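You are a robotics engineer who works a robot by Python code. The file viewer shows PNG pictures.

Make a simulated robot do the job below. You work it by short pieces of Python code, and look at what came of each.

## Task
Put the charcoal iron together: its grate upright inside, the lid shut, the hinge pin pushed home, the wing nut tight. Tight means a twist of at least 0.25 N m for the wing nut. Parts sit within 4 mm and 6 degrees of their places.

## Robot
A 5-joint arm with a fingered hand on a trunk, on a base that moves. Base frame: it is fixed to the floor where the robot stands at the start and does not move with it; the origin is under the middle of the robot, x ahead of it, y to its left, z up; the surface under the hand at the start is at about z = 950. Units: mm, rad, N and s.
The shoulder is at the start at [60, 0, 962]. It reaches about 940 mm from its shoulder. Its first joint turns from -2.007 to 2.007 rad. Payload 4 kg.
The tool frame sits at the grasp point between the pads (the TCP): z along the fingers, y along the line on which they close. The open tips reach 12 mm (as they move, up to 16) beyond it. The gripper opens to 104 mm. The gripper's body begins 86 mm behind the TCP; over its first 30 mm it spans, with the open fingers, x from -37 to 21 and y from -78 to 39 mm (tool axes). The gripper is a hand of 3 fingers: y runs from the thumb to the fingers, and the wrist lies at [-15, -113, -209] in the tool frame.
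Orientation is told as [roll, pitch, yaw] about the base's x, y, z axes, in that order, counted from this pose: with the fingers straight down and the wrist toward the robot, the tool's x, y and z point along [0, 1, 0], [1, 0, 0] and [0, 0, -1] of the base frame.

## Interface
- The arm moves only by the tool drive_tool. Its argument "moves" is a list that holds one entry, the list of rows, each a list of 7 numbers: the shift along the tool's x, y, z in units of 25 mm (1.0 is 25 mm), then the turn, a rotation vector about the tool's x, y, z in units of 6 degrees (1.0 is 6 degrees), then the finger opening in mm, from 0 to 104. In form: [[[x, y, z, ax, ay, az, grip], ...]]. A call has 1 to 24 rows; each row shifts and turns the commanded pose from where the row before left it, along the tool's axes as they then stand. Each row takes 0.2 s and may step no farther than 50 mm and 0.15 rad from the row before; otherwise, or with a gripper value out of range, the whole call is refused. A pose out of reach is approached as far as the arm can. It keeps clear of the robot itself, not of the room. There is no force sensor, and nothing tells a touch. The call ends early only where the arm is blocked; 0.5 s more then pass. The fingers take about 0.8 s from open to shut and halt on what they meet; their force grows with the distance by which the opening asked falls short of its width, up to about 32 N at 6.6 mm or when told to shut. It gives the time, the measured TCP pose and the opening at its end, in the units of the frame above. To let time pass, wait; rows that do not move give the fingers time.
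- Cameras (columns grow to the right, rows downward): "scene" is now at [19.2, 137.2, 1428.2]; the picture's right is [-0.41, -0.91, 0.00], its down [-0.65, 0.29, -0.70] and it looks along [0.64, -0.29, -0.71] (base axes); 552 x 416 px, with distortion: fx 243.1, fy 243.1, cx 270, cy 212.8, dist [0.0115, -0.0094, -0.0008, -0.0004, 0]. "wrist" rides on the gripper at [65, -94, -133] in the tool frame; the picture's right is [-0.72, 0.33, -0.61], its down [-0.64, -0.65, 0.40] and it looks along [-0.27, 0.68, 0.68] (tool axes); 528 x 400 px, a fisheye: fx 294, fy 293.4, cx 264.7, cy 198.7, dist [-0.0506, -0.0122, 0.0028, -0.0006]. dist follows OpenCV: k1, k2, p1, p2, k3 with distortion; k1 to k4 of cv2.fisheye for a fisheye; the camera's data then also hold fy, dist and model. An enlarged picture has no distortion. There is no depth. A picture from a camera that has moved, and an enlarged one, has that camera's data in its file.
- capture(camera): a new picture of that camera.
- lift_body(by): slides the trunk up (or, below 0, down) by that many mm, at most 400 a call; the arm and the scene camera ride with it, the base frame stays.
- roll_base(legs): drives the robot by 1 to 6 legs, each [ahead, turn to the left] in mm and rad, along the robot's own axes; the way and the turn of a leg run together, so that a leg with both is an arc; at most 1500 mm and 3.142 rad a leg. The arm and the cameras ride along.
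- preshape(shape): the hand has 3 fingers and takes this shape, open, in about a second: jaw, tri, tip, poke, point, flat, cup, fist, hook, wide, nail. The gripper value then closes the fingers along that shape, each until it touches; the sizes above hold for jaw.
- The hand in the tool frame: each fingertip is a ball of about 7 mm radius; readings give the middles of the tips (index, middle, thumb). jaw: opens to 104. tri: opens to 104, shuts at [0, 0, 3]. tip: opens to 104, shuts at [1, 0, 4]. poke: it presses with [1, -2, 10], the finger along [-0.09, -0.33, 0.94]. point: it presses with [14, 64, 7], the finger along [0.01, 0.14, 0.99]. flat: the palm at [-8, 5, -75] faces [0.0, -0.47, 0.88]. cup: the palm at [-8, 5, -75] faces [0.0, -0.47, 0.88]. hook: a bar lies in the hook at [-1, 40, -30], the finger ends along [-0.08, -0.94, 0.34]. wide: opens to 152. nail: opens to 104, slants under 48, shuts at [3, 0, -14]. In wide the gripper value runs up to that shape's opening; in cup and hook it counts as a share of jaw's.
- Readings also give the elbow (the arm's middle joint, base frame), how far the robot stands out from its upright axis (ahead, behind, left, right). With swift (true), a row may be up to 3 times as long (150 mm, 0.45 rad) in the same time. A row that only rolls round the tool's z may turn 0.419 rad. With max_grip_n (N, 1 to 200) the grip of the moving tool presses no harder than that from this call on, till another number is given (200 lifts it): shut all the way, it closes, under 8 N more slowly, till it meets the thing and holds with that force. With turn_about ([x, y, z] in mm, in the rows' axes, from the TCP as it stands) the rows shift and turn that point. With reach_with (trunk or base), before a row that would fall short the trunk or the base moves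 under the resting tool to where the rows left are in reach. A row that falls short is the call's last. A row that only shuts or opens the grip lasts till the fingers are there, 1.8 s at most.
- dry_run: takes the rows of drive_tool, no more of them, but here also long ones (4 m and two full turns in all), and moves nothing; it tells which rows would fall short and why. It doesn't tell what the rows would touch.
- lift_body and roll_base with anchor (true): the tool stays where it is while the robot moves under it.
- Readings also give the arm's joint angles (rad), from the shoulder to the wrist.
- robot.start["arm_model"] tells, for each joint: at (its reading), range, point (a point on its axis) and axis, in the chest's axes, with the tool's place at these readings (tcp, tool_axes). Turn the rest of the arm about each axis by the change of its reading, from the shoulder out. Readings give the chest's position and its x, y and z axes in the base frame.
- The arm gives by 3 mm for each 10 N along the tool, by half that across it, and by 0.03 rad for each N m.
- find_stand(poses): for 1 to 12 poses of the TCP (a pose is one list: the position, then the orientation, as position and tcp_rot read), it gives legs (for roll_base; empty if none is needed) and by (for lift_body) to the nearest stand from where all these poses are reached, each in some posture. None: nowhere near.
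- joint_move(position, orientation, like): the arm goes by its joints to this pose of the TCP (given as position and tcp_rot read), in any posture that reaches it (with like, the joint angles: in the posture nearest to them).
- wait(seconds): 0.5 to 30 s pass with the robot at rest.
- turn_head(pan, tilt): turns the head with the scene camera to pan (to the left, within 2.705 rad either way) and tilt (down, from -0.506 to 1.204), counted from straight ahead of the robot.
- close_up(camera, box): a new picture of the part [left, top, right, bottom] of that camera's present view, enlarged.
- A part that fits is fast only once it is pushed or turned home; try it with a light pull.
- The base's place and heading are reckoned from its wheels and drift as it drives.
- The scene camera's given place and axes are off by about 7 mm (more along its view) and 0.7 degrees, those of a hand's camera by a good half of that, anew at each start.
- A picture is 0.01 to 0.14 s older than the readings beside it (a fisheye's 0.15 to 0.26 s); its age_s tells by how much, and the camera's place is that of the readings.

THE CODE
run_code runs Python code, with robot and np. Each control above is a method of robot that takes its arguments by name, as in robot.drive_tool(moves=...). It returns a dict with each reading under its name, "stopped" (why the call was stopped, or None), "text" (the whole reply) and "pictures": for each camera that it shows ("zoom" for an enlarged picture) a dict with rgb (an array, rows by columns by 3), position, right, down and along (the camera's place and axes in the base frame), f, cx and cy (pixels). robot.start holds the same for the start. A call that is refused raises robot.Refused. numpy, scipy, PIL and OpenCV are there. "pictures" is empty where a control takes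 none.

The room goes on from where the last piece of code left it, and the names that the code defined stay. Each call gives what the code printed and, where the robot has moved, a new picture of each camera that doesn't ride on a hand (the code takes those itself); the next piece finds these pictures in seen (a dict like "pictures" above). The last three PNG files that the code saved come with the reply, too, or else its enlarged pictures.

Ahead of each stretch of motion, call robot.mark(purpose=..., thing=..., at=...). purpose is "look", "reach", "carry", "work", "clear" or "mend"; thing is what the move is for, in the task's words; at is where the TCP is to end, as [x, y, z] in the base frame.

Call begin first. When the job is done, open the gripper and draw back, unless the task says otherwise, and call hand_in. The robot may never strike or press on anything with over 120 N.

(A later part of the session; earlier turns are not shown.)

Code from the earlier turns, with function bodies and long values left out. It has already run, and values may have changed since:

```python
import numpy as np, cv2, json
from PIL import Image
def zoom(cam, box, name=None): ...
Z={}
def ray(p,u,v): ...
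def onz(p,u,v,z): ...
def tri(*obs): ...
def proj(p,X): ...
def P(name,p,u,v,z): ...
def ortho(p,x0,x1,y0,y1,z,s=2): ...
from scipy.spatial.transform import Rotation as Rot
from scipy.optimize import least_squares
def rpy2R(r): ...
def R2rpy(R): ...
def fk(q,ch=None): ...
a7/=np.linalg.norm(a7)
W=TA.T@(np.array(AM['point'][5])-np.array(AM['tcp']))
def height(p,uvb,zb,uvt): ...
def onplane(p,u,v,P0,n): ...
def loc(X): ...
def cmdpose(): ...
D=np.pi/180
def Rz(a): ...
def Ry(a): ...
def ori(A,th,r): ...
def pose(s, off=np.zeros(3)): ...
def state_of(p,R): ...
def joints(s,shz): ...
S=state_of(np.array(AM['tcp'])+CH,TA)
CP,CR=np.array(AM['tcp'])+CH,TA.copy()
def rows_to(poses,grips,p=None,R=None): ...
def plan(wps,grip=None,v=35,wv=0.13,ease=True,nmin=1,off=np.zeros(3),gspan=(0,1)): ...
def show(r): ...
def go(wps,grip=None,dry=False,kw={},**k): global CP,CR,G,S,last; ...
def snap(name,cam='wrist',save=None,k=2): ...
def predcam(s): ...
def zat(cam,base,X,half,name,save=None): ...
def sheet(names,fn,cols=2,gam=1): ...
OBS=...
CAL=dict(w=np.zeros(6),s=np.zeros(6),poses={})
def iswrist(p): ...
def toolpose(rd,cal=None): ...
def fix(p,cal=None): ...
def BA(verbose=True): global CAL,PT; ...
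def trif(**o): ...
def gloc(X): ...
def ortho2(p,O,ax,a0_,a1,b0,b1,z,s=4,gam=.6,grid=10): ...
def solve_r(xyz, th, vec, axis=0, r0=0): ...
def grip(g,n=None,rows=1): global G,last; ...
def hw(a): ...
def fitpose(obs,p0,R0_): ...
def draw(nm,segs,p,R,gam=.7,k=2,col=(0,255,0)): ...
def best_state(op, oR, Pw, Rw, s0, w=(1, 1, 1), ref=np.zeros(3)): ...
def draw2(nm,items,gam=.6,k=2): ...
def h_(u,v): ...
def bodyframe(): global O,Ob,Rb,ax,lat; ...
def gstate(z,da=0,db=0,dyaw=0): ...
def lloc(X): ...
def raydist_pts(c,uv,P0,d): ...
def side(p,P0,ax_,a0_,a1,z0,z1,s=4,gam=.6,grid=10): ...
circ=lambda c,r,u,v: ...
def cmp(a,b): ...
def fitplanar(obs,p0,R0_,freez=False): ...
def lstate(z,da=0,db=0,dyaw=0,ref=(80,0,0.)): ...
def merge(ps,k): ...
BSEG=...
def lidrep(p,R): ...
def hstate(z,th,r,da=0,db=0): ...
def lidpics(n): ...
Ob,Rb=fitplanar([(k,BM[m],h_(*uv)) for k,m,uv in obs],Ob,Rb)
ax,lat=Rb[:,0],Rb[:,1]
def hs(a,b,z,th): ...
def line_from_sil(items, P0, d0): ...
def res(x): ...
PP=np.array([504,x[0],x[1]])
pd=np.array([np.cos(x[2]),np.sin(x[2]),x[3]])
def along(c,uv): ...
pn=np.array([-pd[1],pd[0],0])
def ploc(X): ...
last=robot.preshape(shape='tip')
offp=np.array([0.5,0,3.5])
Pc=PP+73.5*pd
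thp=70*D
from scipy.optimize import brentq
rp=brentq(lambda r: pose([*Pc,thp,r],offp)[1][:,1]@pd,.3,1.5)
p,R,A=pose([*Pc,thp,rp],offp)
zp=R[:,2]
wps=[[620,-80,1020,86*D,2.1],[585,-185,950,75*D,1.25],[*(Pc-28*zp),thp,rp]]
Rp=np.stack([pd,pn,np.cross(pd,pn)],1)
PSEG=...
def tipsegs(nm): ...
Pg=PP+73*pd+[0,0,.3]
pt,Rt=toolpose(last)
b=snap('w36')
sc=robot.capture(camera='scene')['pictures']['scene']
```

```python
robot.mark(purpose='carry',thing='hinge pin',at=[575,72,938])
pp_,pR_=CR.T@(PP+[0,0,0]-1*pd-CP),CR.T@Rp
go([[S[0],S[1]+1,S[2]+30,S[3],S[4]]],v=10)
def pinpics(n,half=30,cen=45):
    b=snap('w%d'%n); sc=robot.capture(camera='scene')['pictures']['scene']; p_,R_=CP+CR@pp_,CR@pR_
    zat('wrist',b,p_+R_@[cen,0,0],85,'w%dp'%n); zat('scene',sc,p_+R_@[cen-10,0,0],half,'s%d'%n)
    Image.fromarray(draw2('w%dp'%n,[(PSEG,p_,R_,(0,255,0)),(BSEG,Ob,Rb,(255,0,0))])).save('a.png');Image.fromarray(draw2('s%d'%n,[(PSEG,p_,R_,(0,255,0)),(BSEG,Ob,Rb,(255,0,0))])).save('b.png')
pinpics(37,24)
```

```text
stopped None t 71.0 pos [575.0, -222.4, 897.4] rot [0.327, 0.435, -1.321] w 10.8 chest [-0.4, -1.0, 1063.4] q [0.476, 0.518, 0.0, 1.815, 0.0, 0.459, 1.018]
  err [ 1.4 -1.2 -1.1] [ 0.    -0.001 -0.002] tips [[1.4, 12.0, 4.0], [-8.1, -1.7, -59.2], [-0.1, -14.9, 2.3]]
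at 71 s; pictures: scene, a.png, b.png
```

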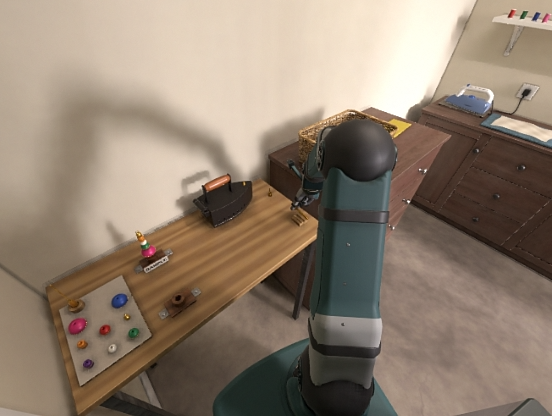

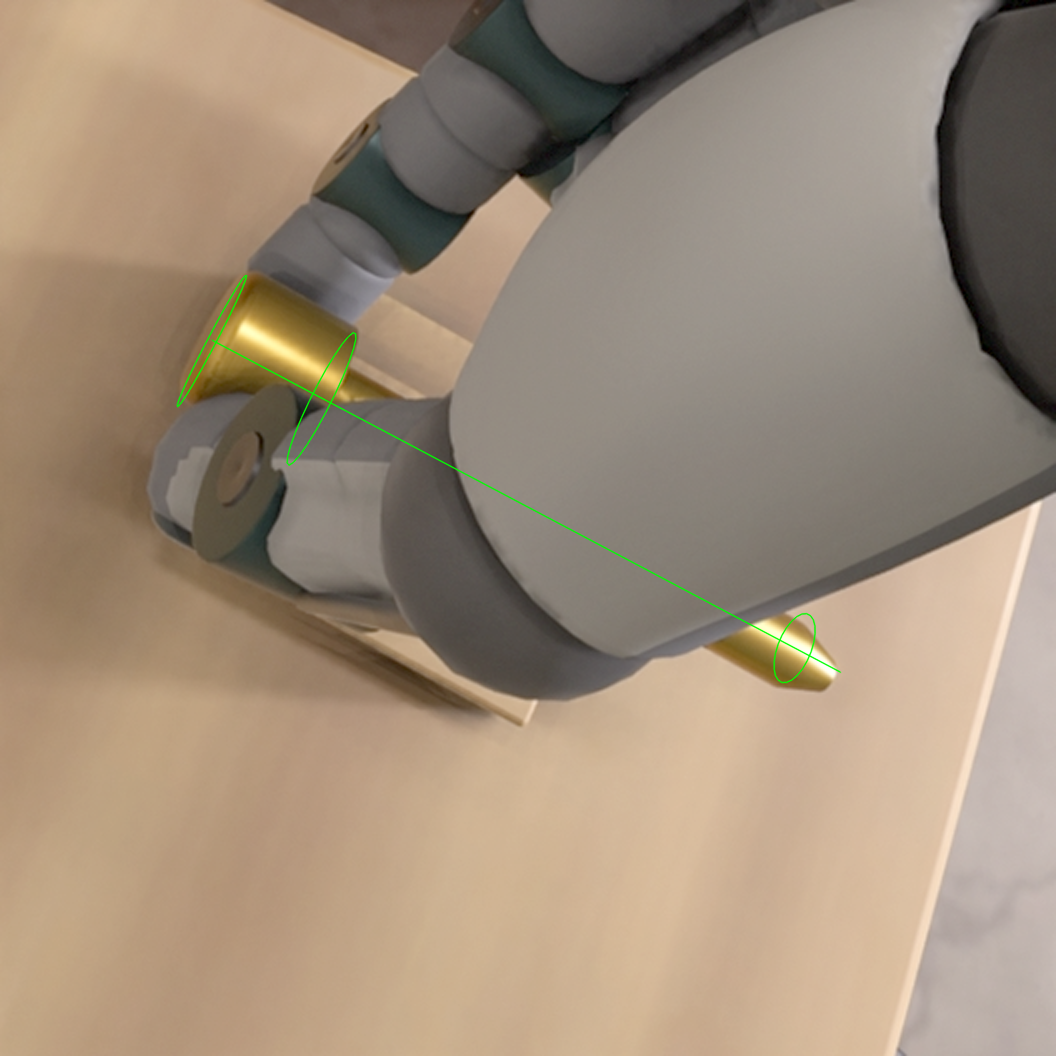

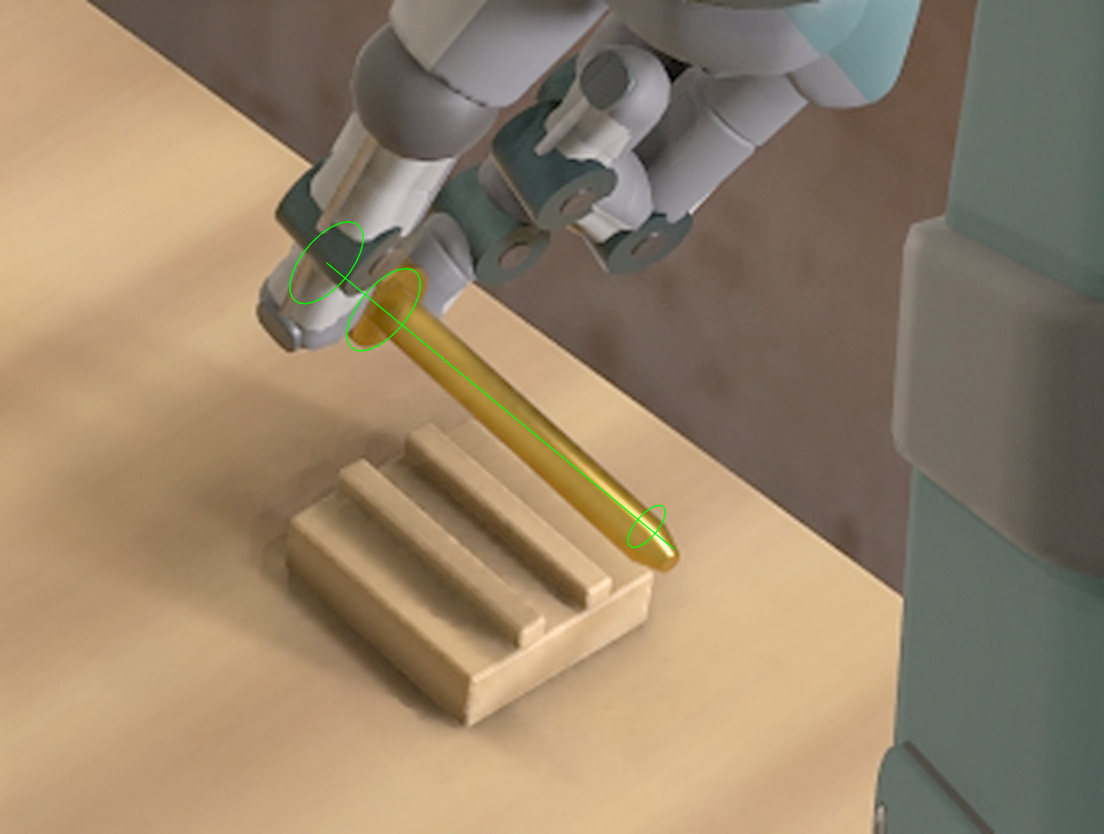

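```python
def pinstate(b,da=0,dz=0,dirn=None,x0=(104*D,-1.64)):
    dirn=lat if dirn is None else dirn
    X=Ob+Rb@[-13.3+da,b,935.5+dz]
    s=least_squares(lambda x: pose([*X,*x],pp_)[1]@pR_[:,0]+dirn,x0); p,R,A=pose([*X,*s.x],pp_); return np.r_[p,s.x]
s=pinstate(-46.4,dz=1); print(s,s[3]/D,joints(s,1063))
wps=[[555,-150,950,82*D,.4],[535,-20,958,97*D,-.9],[*(s[:3]-10*lat+[0,0,4]),s[3],s[4]+.03],list(s)]
rows,ps,_,_=plan(wps,wv=.14); print(len(rows))
for p,R in ps[::2]: print(p.round(),'tip',(Rb.T@(p+R@pp_-Ob)).round(),'back',(Rb.T@(p+R@[0,50,-60]-Ob)).round(),'cam',(Rb.T@(p+R@[65,-94,-133]-Ob)).round())
print(robot.dry_run(moves=[merge(ps,2)])['text'])
go(wps,wv=.14)
pinpics(38,24,15)
```

```text
[559.773  69.117 938.342   1.825  -1.464] 104.56632235235703 (array([-0.2 ,  0.71,  1.35,  1.34, -1.46]), 589)
28
[ 572. -216.  903.] tip [ 260. -261.  903.] back [ 331. -207.  935.] cam [ 238. -166. 1077.]
[ 566. -194.  923.] tip [ 253. -260.  928.] back [ 311. -189.  956.] cam [ 211. -157. 1094.]
[ 560. -174.  940.] tip [ 246. -254.  950.] back [ 288. -171.  971.] cam [ 183. -150. 1109.]
[ 556. -153.  949.] tip [ 239. -244.  963.] back [ 261. -153.  978.] cam [ 155. -146. 1116.]
[ 552. -134.  952.] tip [ 231. -231.  968.] back [ 233. -136.  978.] cam [ 128. -146. 1117.]
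[ 548. -116.  954.] tip [ 222. -215.  971.] back [ 202. -123.  977.] cam [ 104. -150. 1118.]
[544. -99. 955.] tip [ 211. -198.  972.] back [ 170. -112.  976.] cam [  81. -157. 1119.]
[540. -82. 956.] tip [ 195. -180.  973.] back [ 136. -105.  975.] cam [  61. -165. 1120.]
[538. -64. 957.] tip [ 175. -160.  972.] back [ 100. -102.  973.] cam [  44. -172. 1122.]
[536. -45. 958.] tip [ 150. -140.  970.] back [  63. -101.  972.] cam [  29. -179. 1124.]
[535. -23. 958.] tip [ 119. -120.  967.] back [  25. -103.  971.] cam [  14. -182. 1126.]
[536.   6. 956.] tip [ 77. -98. 961.] back [ -17. -106.  969.] cam [  -2. -177. 1127.]
[541.  40. 951.] tip [ 27. -76. 951.] back [ -61. -108.  964.] cam [ -21. -164. 1124.]
[550.  66. 943.] tip [-10. -57. 941.] back [ -89. -108.  958.] cam [ -31. -149. 1117.]
every row is in reach
fingertips at the last pose, as now bent (base frame): [[554.0, 76.0, 928.0], [575.0, 106.0, 982.0], [562.0, 57.0, 944.0]]
stopped None t 77.4 pos [559.3, 69.5, 937.6] rot [0.32, 0.651, 1.857] w 10.5 chest [-0.4, -0.9, 1063.5] q [-0.204, 0.71, 0.0, 1.353, 0.0, 1.333, -1.461]
  err [-0.5  0.4 -0.7] [-0.003 -0.    -0.004] tips [[0.6, 11.3, 4.2], [-8.1, -1.7, -59.2], [-0.1, -14.9, 2.3]]
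at 77 s; pictures: scene, a.png, b.png
```

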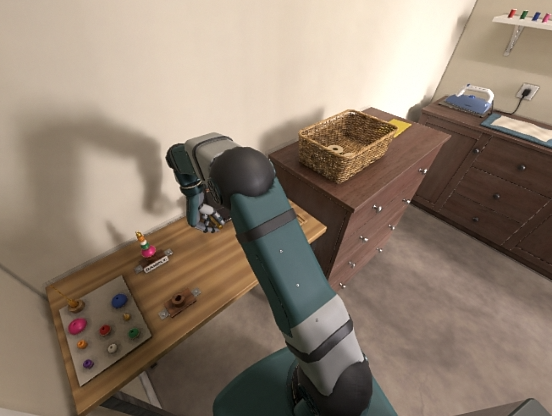

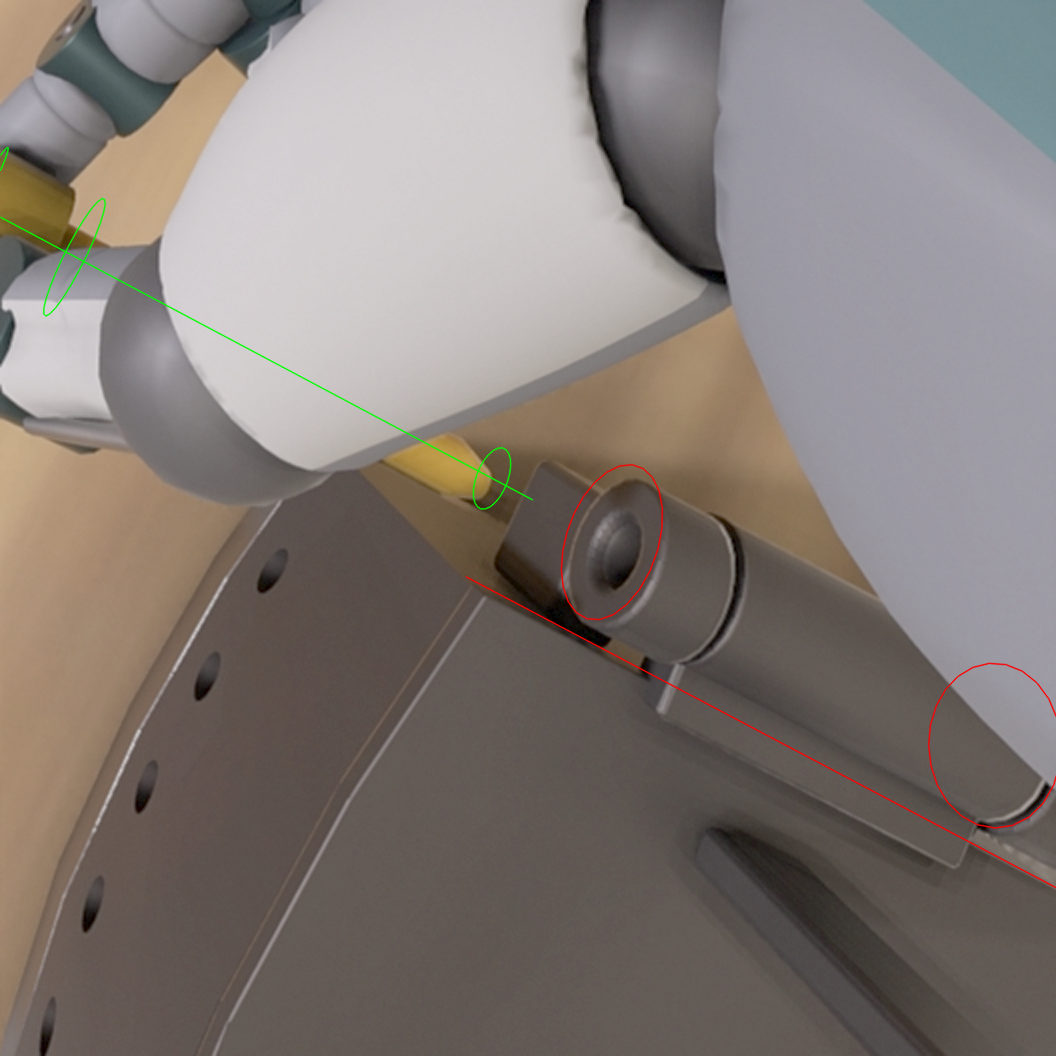

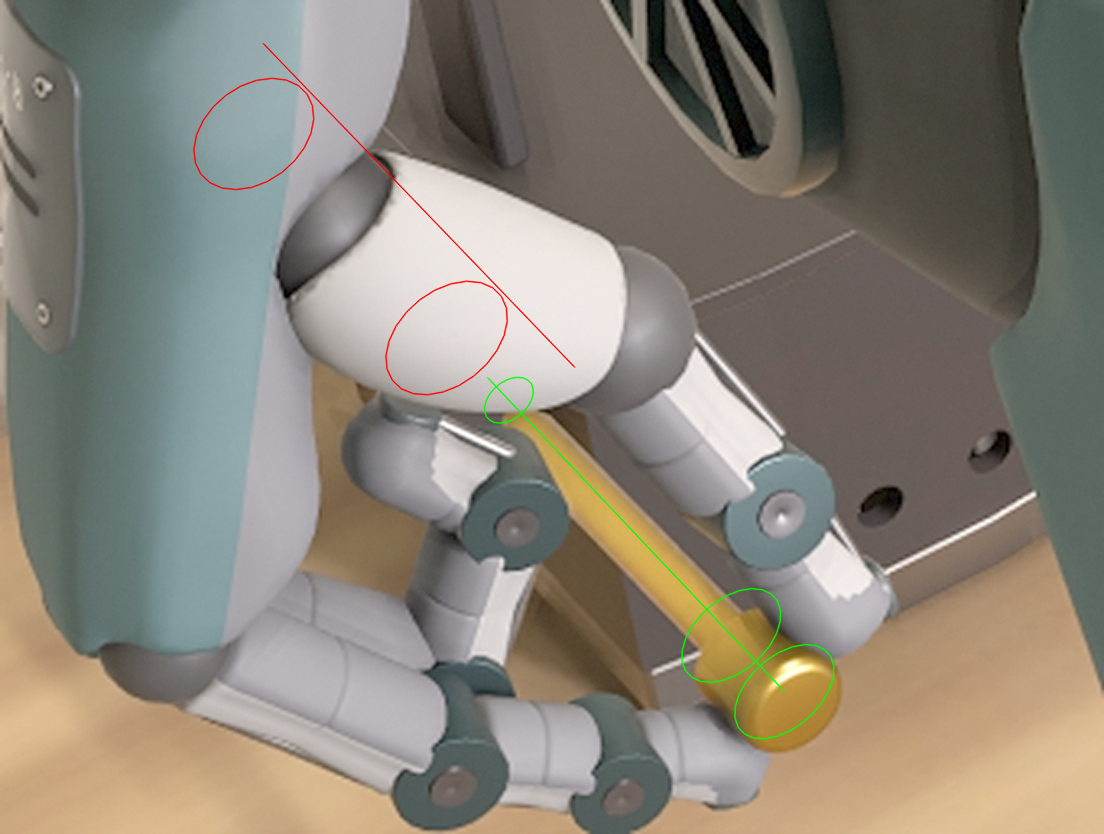

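```python
b=Z['w38']; p_,R_=CP+CR@pp_,CR@pR_
zat('wrist',b,p_+R_@[73,0,0],44,'w38h'); zat('wrist',b,p_+R_@[-4,0,0],44,'w38t')
Image.fromarray(draw2('w38h',[])).save('a.png');Image.fromarray(draw2('w38t',[],gam=.5)).save('b.png');Image.fromarray(draw2('s38',[])).save('c.png')
```

```text
at 77 s; pictures: a.png, b.png, c.png
```

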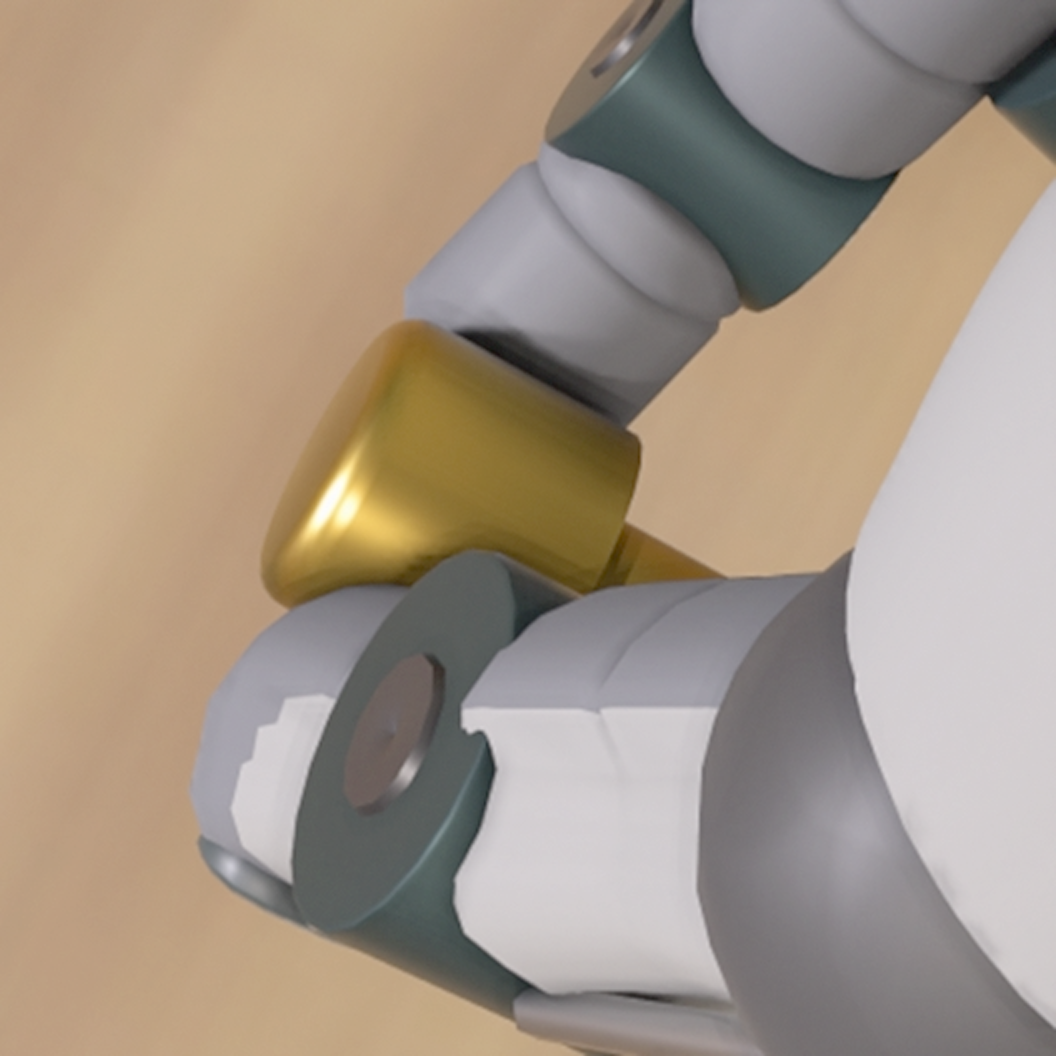

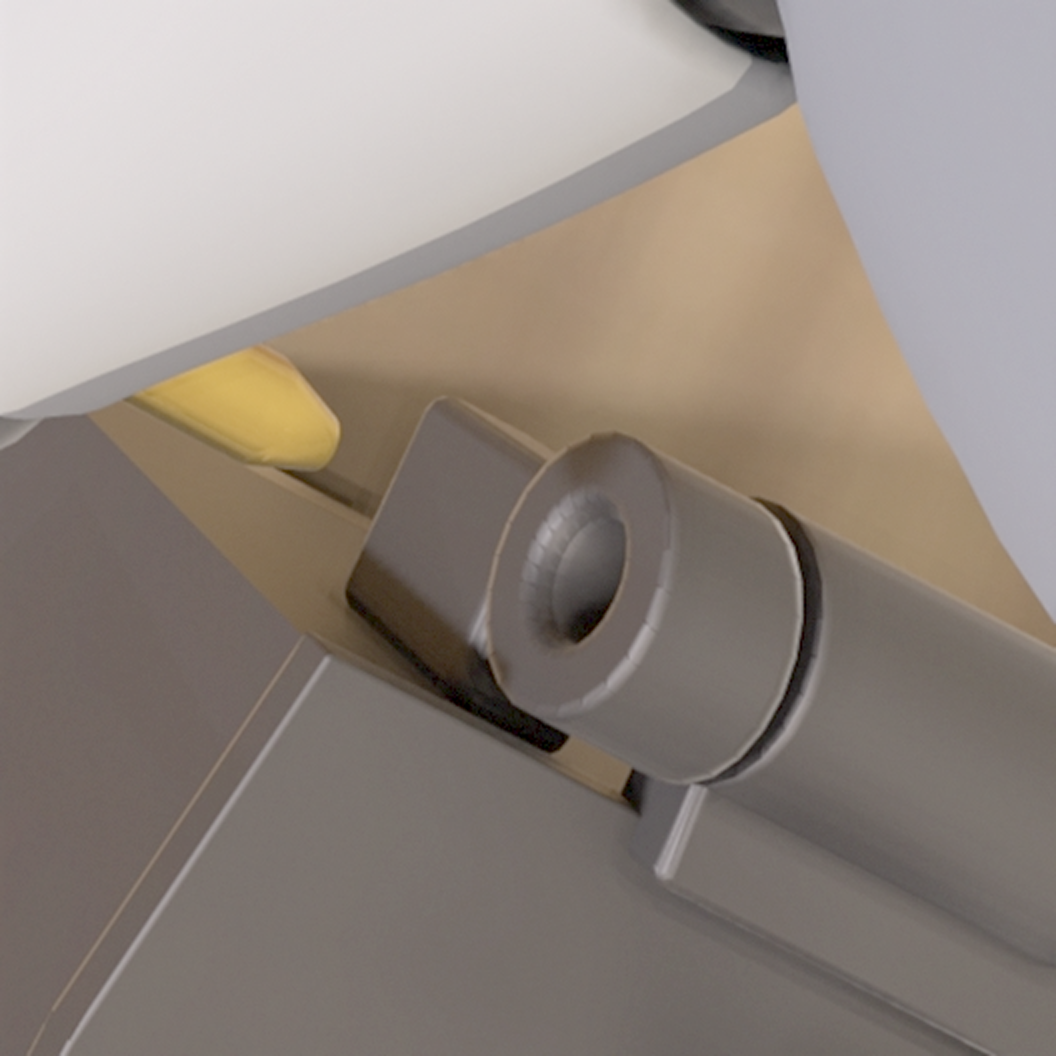

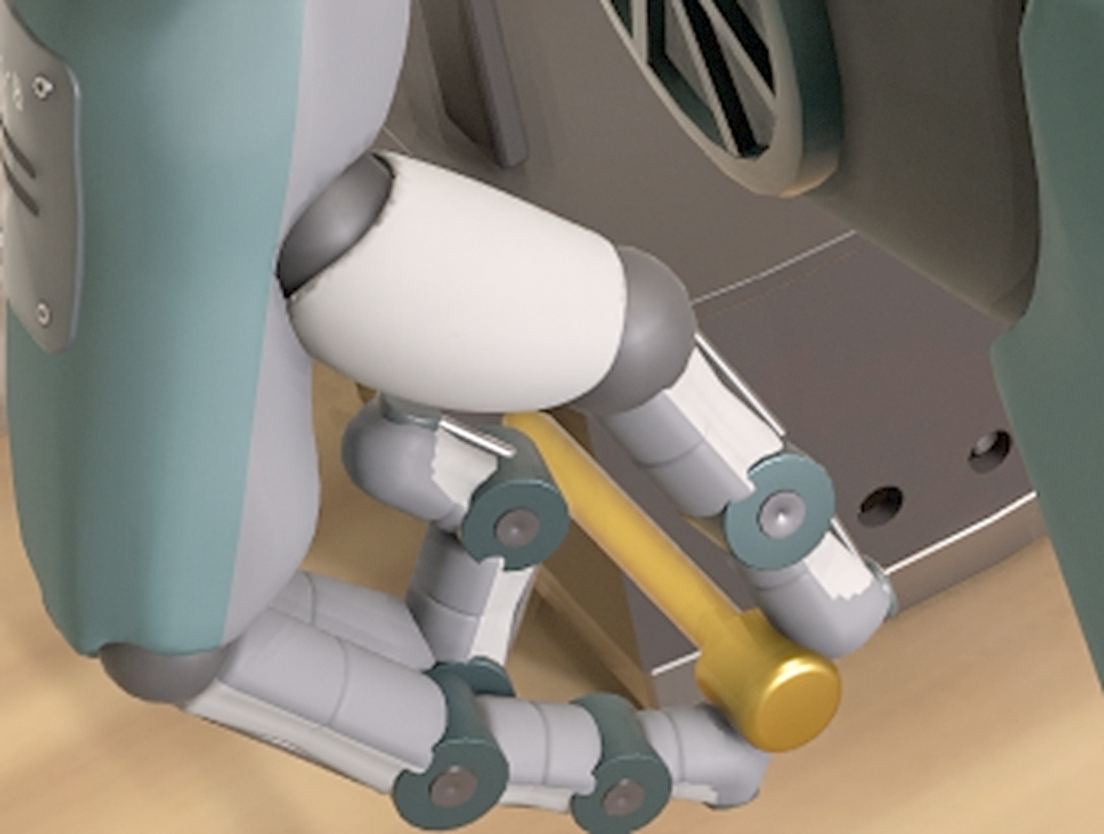

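```python
def fitpin(pts,sils,p0,R0_):
    C={k:fix(k) for k in {o[0] for o in pts+sils}}
    def un(x): return p0+x[:3],R0_@Rot.from_rotvec([0,x[3],x[4]]).as_matrix()
    def res(x):
        p,R=un(x); r=[]
        for k,s,uv,w in pts:
            X=p+R[:,0]*s; r+=list(w*(proj(C[k],X)[0]-h_(*uv))*np.linalg.norm(X-C[k]['position'])/C[k]['f'])
        for k,rad,uv in sils: r.append(abs(raydist_pts(C[k],h_(*uv),p,R[:,0])[1])-rad)
        return np.array(r)
    s=least_squares(res,np.zeros(5),x_scale=[1,1,1,.01,.01],loss='soft_l1',f_scale=.5); print('res',res(s.x).round(1)); return un(s.x)
def pinrep(p,R): print('tip',Rb.T@(p-Ob)-[-13.3,0,935.5],'head',Rb.T@(p+R[:,0]*73-Ob)-[-13.3,0,935.5],'dir',-Rb.T@R[:,0])
pts=[('w38t',0,(316,441),1),('w38t',6,(256,405),.7),('s38',79.5,(795,705),1),('w38h',79.5,(335,458),.5)]
sils=[('w38t',3.9,(130,398)),('w38t',3.9,(247,463)),('w38t',3.9,(266,346)),('w38h',8,(435,325)),('w38h',8,(636,433)),('w38h',3.9,(626,523)),('w38h',3.9,(722,576)),('s38',3.9,(550,415)),('s38',3.9,(740,610)),('s38',3.9,(572,515)),('s38',3.9,(700,650))]
p_,R_=fitpin(pts,sils,CP+CR@pp_,CR@pR_); pinrep(p_,R_)
c=fix('w38t'); X=onz(c,*h_(577,568),Ob[2]+935.5); print('hole by wrist',Rb.T@(X-Ob)-[-13.3,0,935.5], Rb.T@(onplane(c,*h_(577,568),Ob-34.4*lat,lat)-Ob)-[-13.3,0,935.5])
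print('lid corner',Rb.T@(onz(c,*h_(330,657),Ob[2]+934.5)-Ob),'body corner',Rb.T@(onz(c,*h_(304,636),Ob[2]+930.3)-Ob))
print('scene vent',0)
Image.fromarray(draw2('s38',[(PSEG,p_,R_,(0,255,0)),([[[60,-54,934.5],[90,-52.5,934.5]],[[30,-52,934.5],[60,-54,934.5]]],Ob,Rb,(255,0,0))])).save('a.png')
Image.fromarray(draw2('w38p',[(PSEG,p_,R_,(0,255,0))])).save('b.png')
```

```text
res [ 0.3 -0.1 -0.4 -0.2  0.2  0.1  0.7  0.1 -0.2 -0.2 -0.  -0.1  0.  -0.2 -0.2  0.  -0.2 -0.   0.3]
tip [  2.018 -49.072  -7.54 ] head [   0.638 -121.796   -1.331] dir [ 0.019  0.996 -0.085]
hole by wrist [  0.778 -33.101   0.   ] [  0.576 -34.4     2.101]
lid corner [  0.384 -45.365 934.5  ] body corner [  0.663 -45.359 930.3  ]
scene vent 0
at 77 s; pictures: a.png, b.png
```

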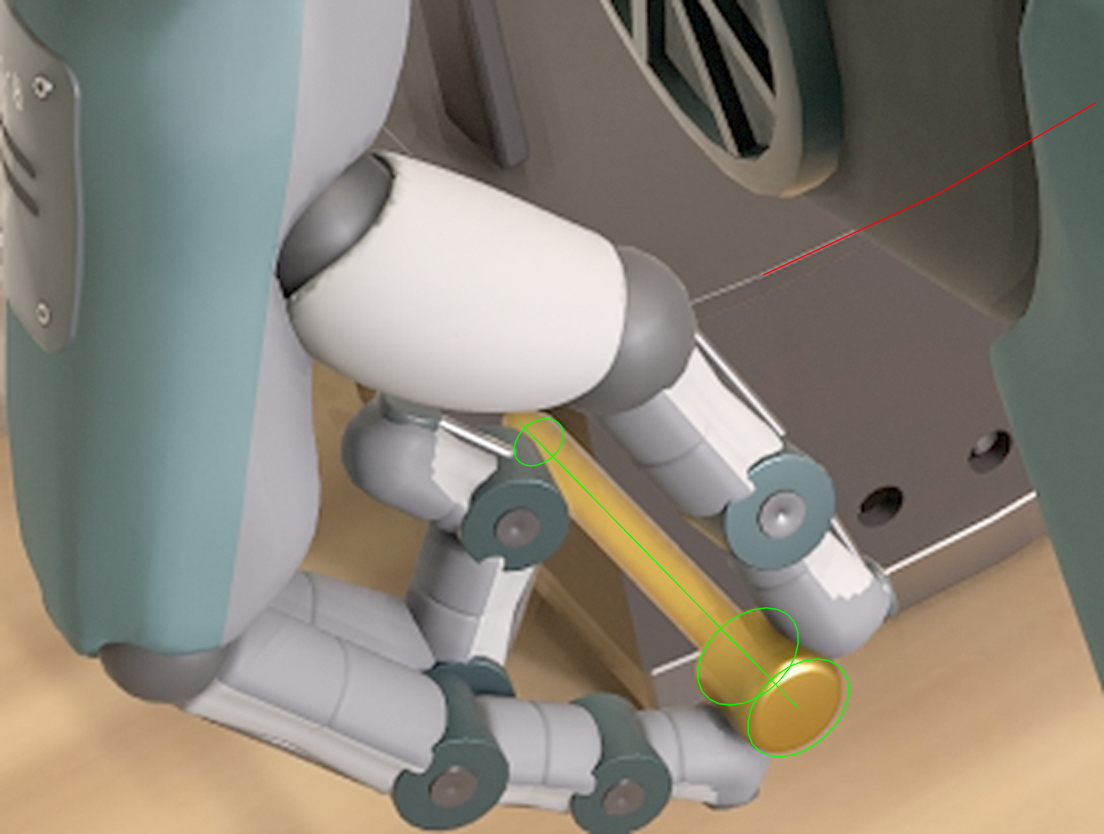

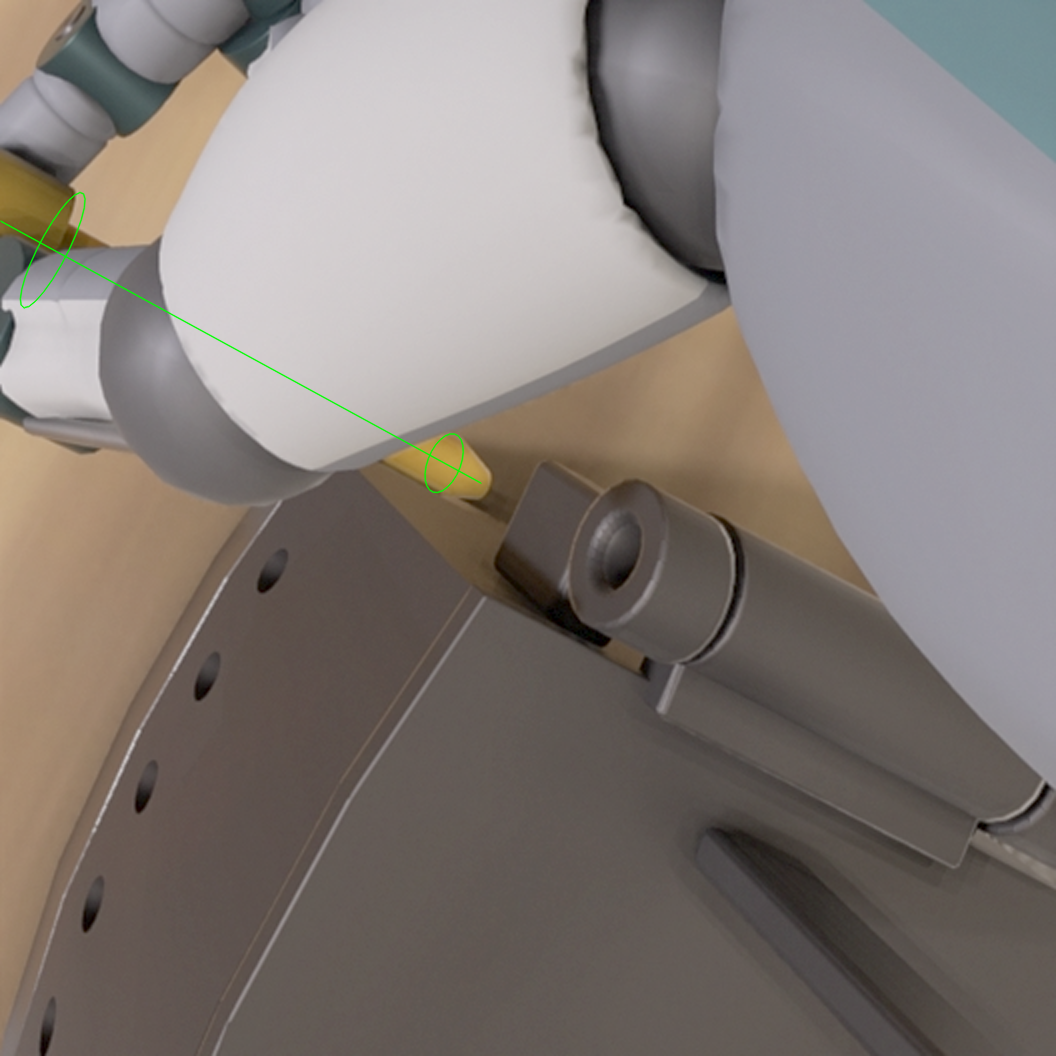

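```python
OBS['kn3']=dict(s32k=h_(564,626),w38t=h_(577,568))
OBS['hno3']=dict(s32k=h_(714,660),w38t=h_(304,636))
OBS['lc3']=dict(s32k=h_(711,636),w38t=h_(330,657))
OBS['nut']['w31n']=h_(254,196); OBS['nut']['s34']=h_(91,93)
BA(False); print(CAL['poses'][77.4]); print({k:(Rb.T@(PT[k]-Ob)).round(1) for k in ('kn3','hno3','lc3')})
p_,R_=fitpin(pts,sils,p_,R_); pinrep(p_,R_)
print('head centre in tool',CR.T@(p_+73*R_[:,0]-CP))
```

```text
cost 45.06609495667855 w [ 0.427 -0.309  2.154  0.002  0.004  0.002] s [ 0.97   2.942  4.798 -0.001  0.006 -0.011]
('nose_n', 'w1nose', array([0.6, 3.8]))
('scr1', 'w3grate', array([-3.1,  0.2]))
('tip0', 'w2lidn', array([-0.7, -4.9]))
('tip1', 'w2lidn', array([-2.1, -2.7]))
[-0.063 -0.112 -0.062  0.     0.    -0.   ]
{'kn3': array([-12.1, -31.3, 932.3]), 'hno3': array([  1.2, -44. , 927.5]), 'lc3': array([  1. , -44.2, 932. ])}
res [ 0.3 -0.1 -0.3 -0.2  0.3  0.1  0.8  0.1 -0.2 -0.2 -0.  -0.2 -0.  -0.2 -0.2  0.1 -0.2 -0.   0.3]
tip [  2.185 -49.038  -7.964] head [   0.705 -121.723   -1.337] dir [ 0.02   0.996 -0.091]
head centre in tool [0.949 0.975 6.346]
at 77 s; pictures: none, as the robot has not moved
```

```python
HOLE=PT['kn3'].copy()
pp_,pR_=CR.T@(p_-CP),CR.T@R_
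def pinstate(depth,da=0,dz=0,up=0.0,x0=(100*D,-1.5)):
    dirn=lat+[0,0,up]; dirn=dirn/np.linalg.norm(dirn); X=HOLE+Rb@[da,depth,dz]
    s=least_squares(lambda x: pose([*X,*x],pp_)[1]@pR_[:,0]+dirn,x0); p,R,A=pose([*X,*s.x],pp_); return np.r_[p,s.x]
s=pinstate(-3.5,dz=.7,up=.01); print(s-S,s[3]/D)
go([pinstate(-9,dz=.7,up=-.01),s],v=5,wv=.035)
def pinpics(n):
    b=snap('w%d'%n); sc=robot.capture(camera='scene')['pictures']['scene']; p_,R_=CP+CR@pp_,CR@pR_
    zat('wrist',b,p_+R_@[73,0,0],44,'w%dh'%n); zat('wrist',b,HOLE-5*lat,44,'w%dt'%n); zat('scene',sc,p_+R_@[25,0,0],24,'s%d'%n)
    for nm,fn in (('w%dh'%n,'a.png'),('w%dt'%n,'b.png'),('s%d'%n,'c.png')): Image.fromarray(draw2(nm,[(PSEG,p_,R_,(0,255,0))],gam=.6)).save(fn)
pinpics(39)
```

```text
[12.885  3.369 -1.639 -0.101 -0.019] 98.78521009386998
stopped None t 78.8 pos [570.4, 71.6, 936.6] rot [0.193, 0.651, 1.806] w 10.5 chest [-0.3, -0.8, 1063.5] q [-0.206, 0.674, 0.0, 1.4, 0.0, 1.223, -1.48]
  err [-2.3 -0.9 -0.1] [-0.001  0.     0.001] tips [[1.7, 11.4, 4.3], [-8.1, -1.7, -59.2], [2.0, -14.0, 2.9]]
at 79 s; pictures: scene, a.png, b.png, c.png
```

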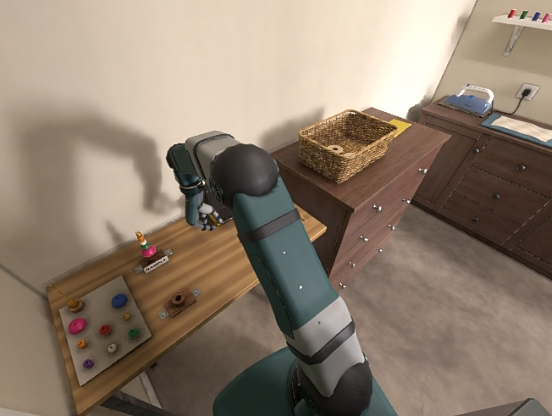

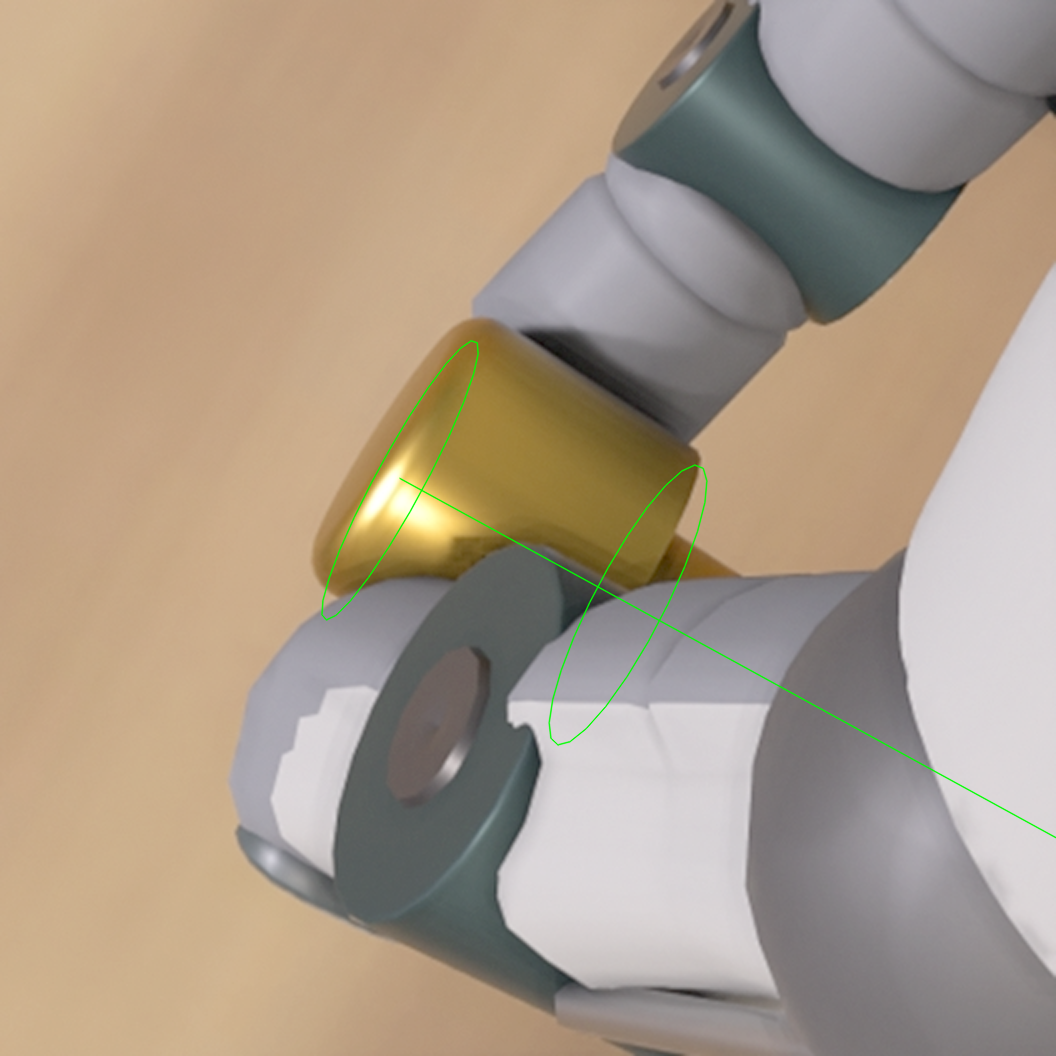

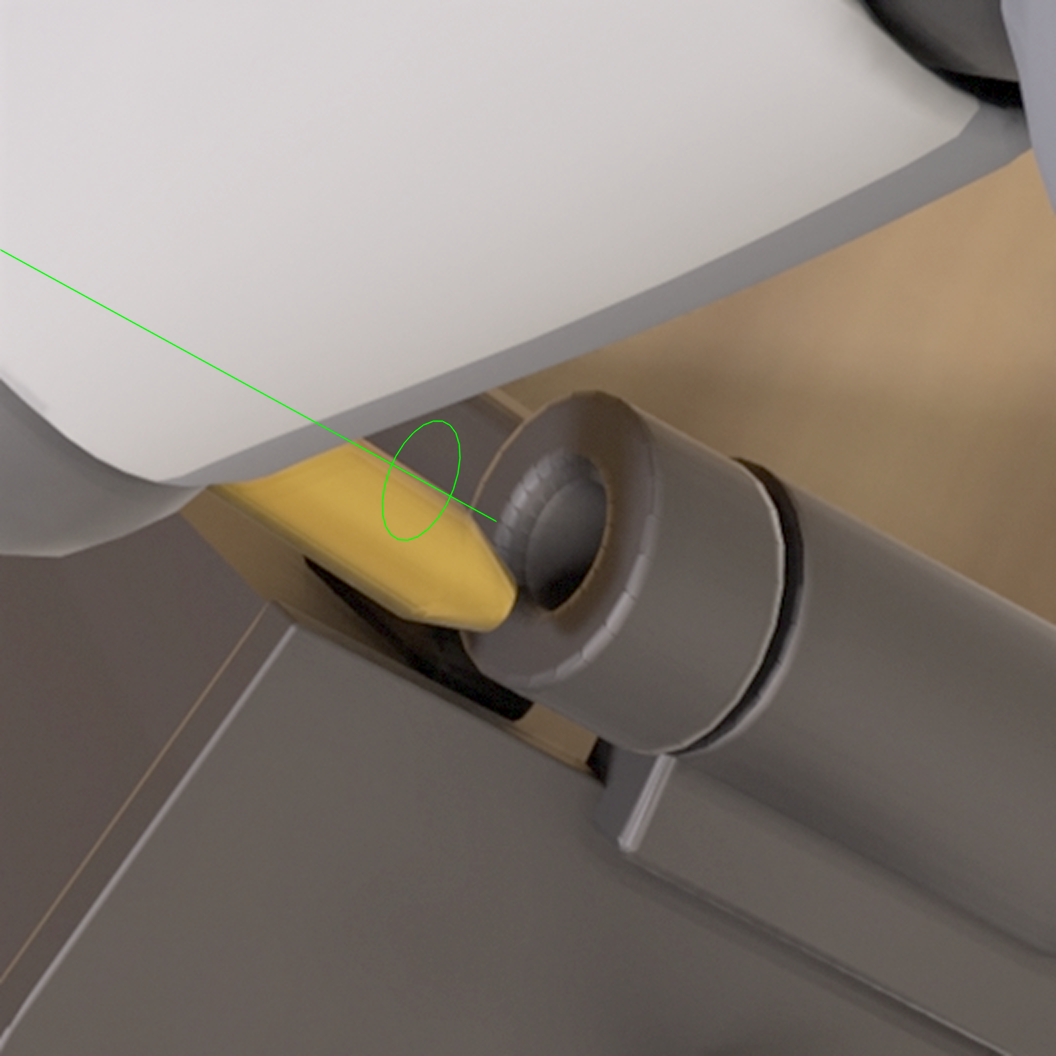

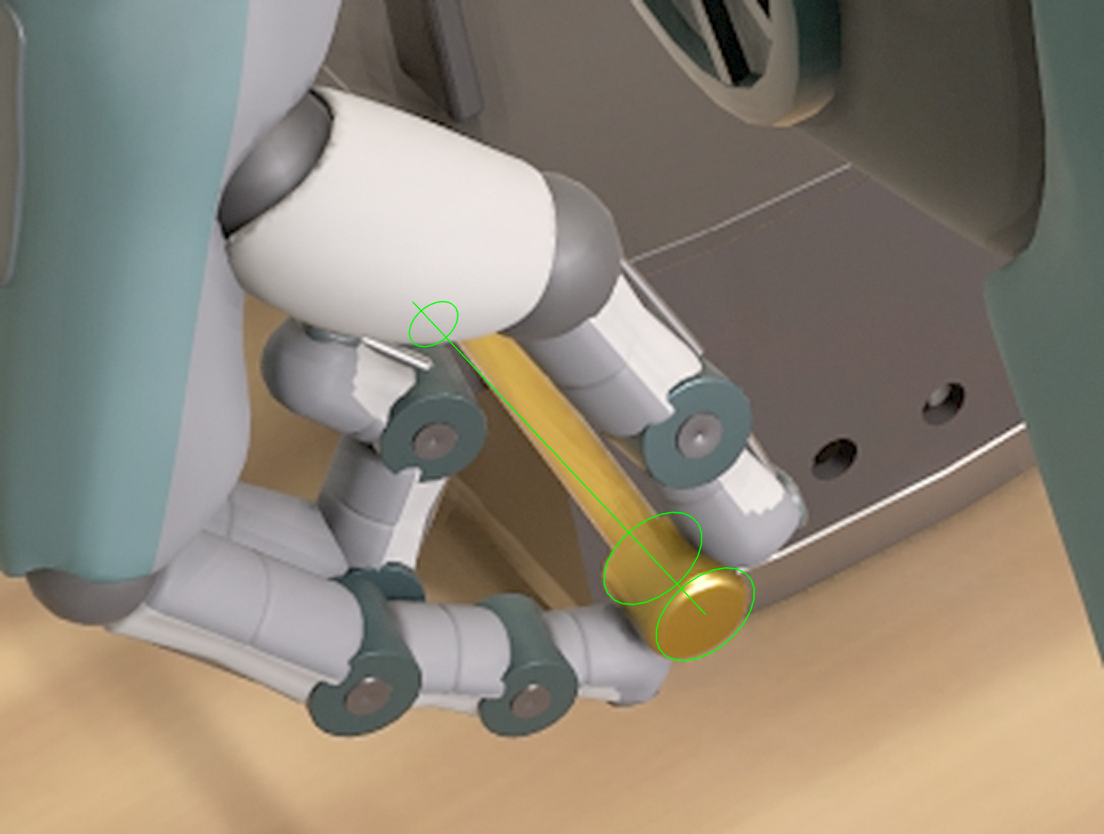

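```python
pts=[('w39t',0,(494,603),1),('w39t',6,(443,564),.7),('s39',79.5,(703,613),1),('w39h',79.5,(392,458),.5)]
sils=[('w39t',3.9,(220,487)),('w39t',3.9,(410,618)),('w39t',3.9,(360,442)),('w39t',3.9,(470,512)),('w39h',8,(500,323)),('w39h',8,(697,455)),('w39h',3.9,(677,533)),('w39h',3.9,(738,574)),('s39',3.9,(503,336)),('s39',3.9,(657,518)),('s39',3.9,(457,345)),('s39',3.9,(612,548))]
p_,R_=fitpin(pts,sils,CP+CR@pp_,CR@pR_)
HOLE,e=trif(s32k=h_(564,626),w39t=h_(553,532)); print(HOLE,e,Rb.T@(HOLE-Ob))
def pinrep(p,R): print('tip',Rb.T@(p-HOLE),'head',Rb.T@(p+R[:,0]*73-HOLE),'dir',-Rb.T@R[:,0],'head in tool',toolpose(last)[1].T@(p+73*R[:,0]-toolpose(last)[0]))
pinrep(p_,R_)
```

```text
res [ 0.4 -0.1 -1.  -0.6 -0.9  0.2  0.5 -0.  -0.5 -0.1 -0.3 -0.2  0.2 -0.   0.2  0.1 -1.8 -0.2  0.  -0.1]
[644.2  91.7 932. ] [0.7, 0.7] [-12.71  -31.471 932.975]
tip [ 4.301 -4.491  6.094] head [ -0.249 -77.157   0.794] dir [0.062 0.995 0.073] head in tool [-0.188  0.966  4.088]
at 79 s; pictures: none, as the robot has not moved
```

```python
def goldness(im):
    im=im.astype(float); return (im[...,0]+im[...,1]-2*im[...,2])/(im.sum(2)+30)
from scipy.ndimage import map_coordinates,gaussian_filter
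def shaft_edges(nm,p,R,ss,rad=3.9,span=2.2):
    c=fix(nm); g=gaussian_filter(goldness(c['rgb']),.8); out=[]
    for s in ss:
        X=p+R[:,0]*s; v=X-c['position']; n=np.cross(v,R[:,0]); n/=np.linalg.norm(n)
        for sg in (1,-1):
            t=np.linspace(rad-span,rad+span,61); uv=proj(c,X+sg*t[:,None]*n)
            if (uv<2).any() or (uv[:,0]>g.shape[1]-3).any() or (uv[:,1]>g.shape[0]-3).any(): continue
            f=map_coordinates(g,[uv[:,1],uv[:,0]],order=3); hi=f[:12].mean(); lo=f[-10:].mean()
            if hi-lo<.12: continue
            k=np.argmax(f<(hi+lo)/2); out.append((s,sg,round(t[k],2),uv[k]))
    return out
sc=robot.capture(camera='scene')['pictures']['scene']; zat('scene',sc,p_+R_@[40,0,0],16,'s39z')
for nm,ss in (('s39z',range(14,66,4)),('w39t',range(7,24,2))):
    E=shaft_edges(nm,p_,R_,ss); print(nm,[(s,sg,float(t)) for s,sg,t,_ in E])
Image.fromarray(draw2('s39z',[(PSEG+[[[6,0,0],[66,0,0]]],p_,R_,(0,255,0))],gam=.7)).save('a.png')
Image.fromarray(draw2('w39t',[(PSEG,p_,R_,(0,255,0))],gam=.7)).save('b.png')
pp38,pR38=pp_,pR_
```

```text
s39z [(18, 1, 3.39), (18, -1, 2.43), (22, 1, 3.46), (22, -1, 3.17), (26, 1, 3.17), (26, -1, 3.46), (30, 1, 3.24), (30, -1, 3.75), (34, 1, 3.24), (34, -1, 3.75), (38, 1, 3.24), (38, -1, 3.75), (42, 1, 3.31), (42, -1, 3.75), (46, 1, 3.39), (46, -1, 3.53), (50, 1, 3.39), (50, -1, 3.61), (54, 1, 3.61), (54, -1, 3.68), (58, 1, 3.75), (58, -1, 3.61), (62, 1, 4.71), (62, -1, 4.56)]
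w39t [(7, 1, 3.68), (7, -1, 3.75), (9, 1, 3.75), (9, -1, 3.61), (11, 1, 3.75), (11, -1, 3.61), (13, 1, 3.68), (13, -1, 3.61), (15, -1, 3.53), (17, -1, 3.53)]
at 79 s; pictures: a.png, b.png
```

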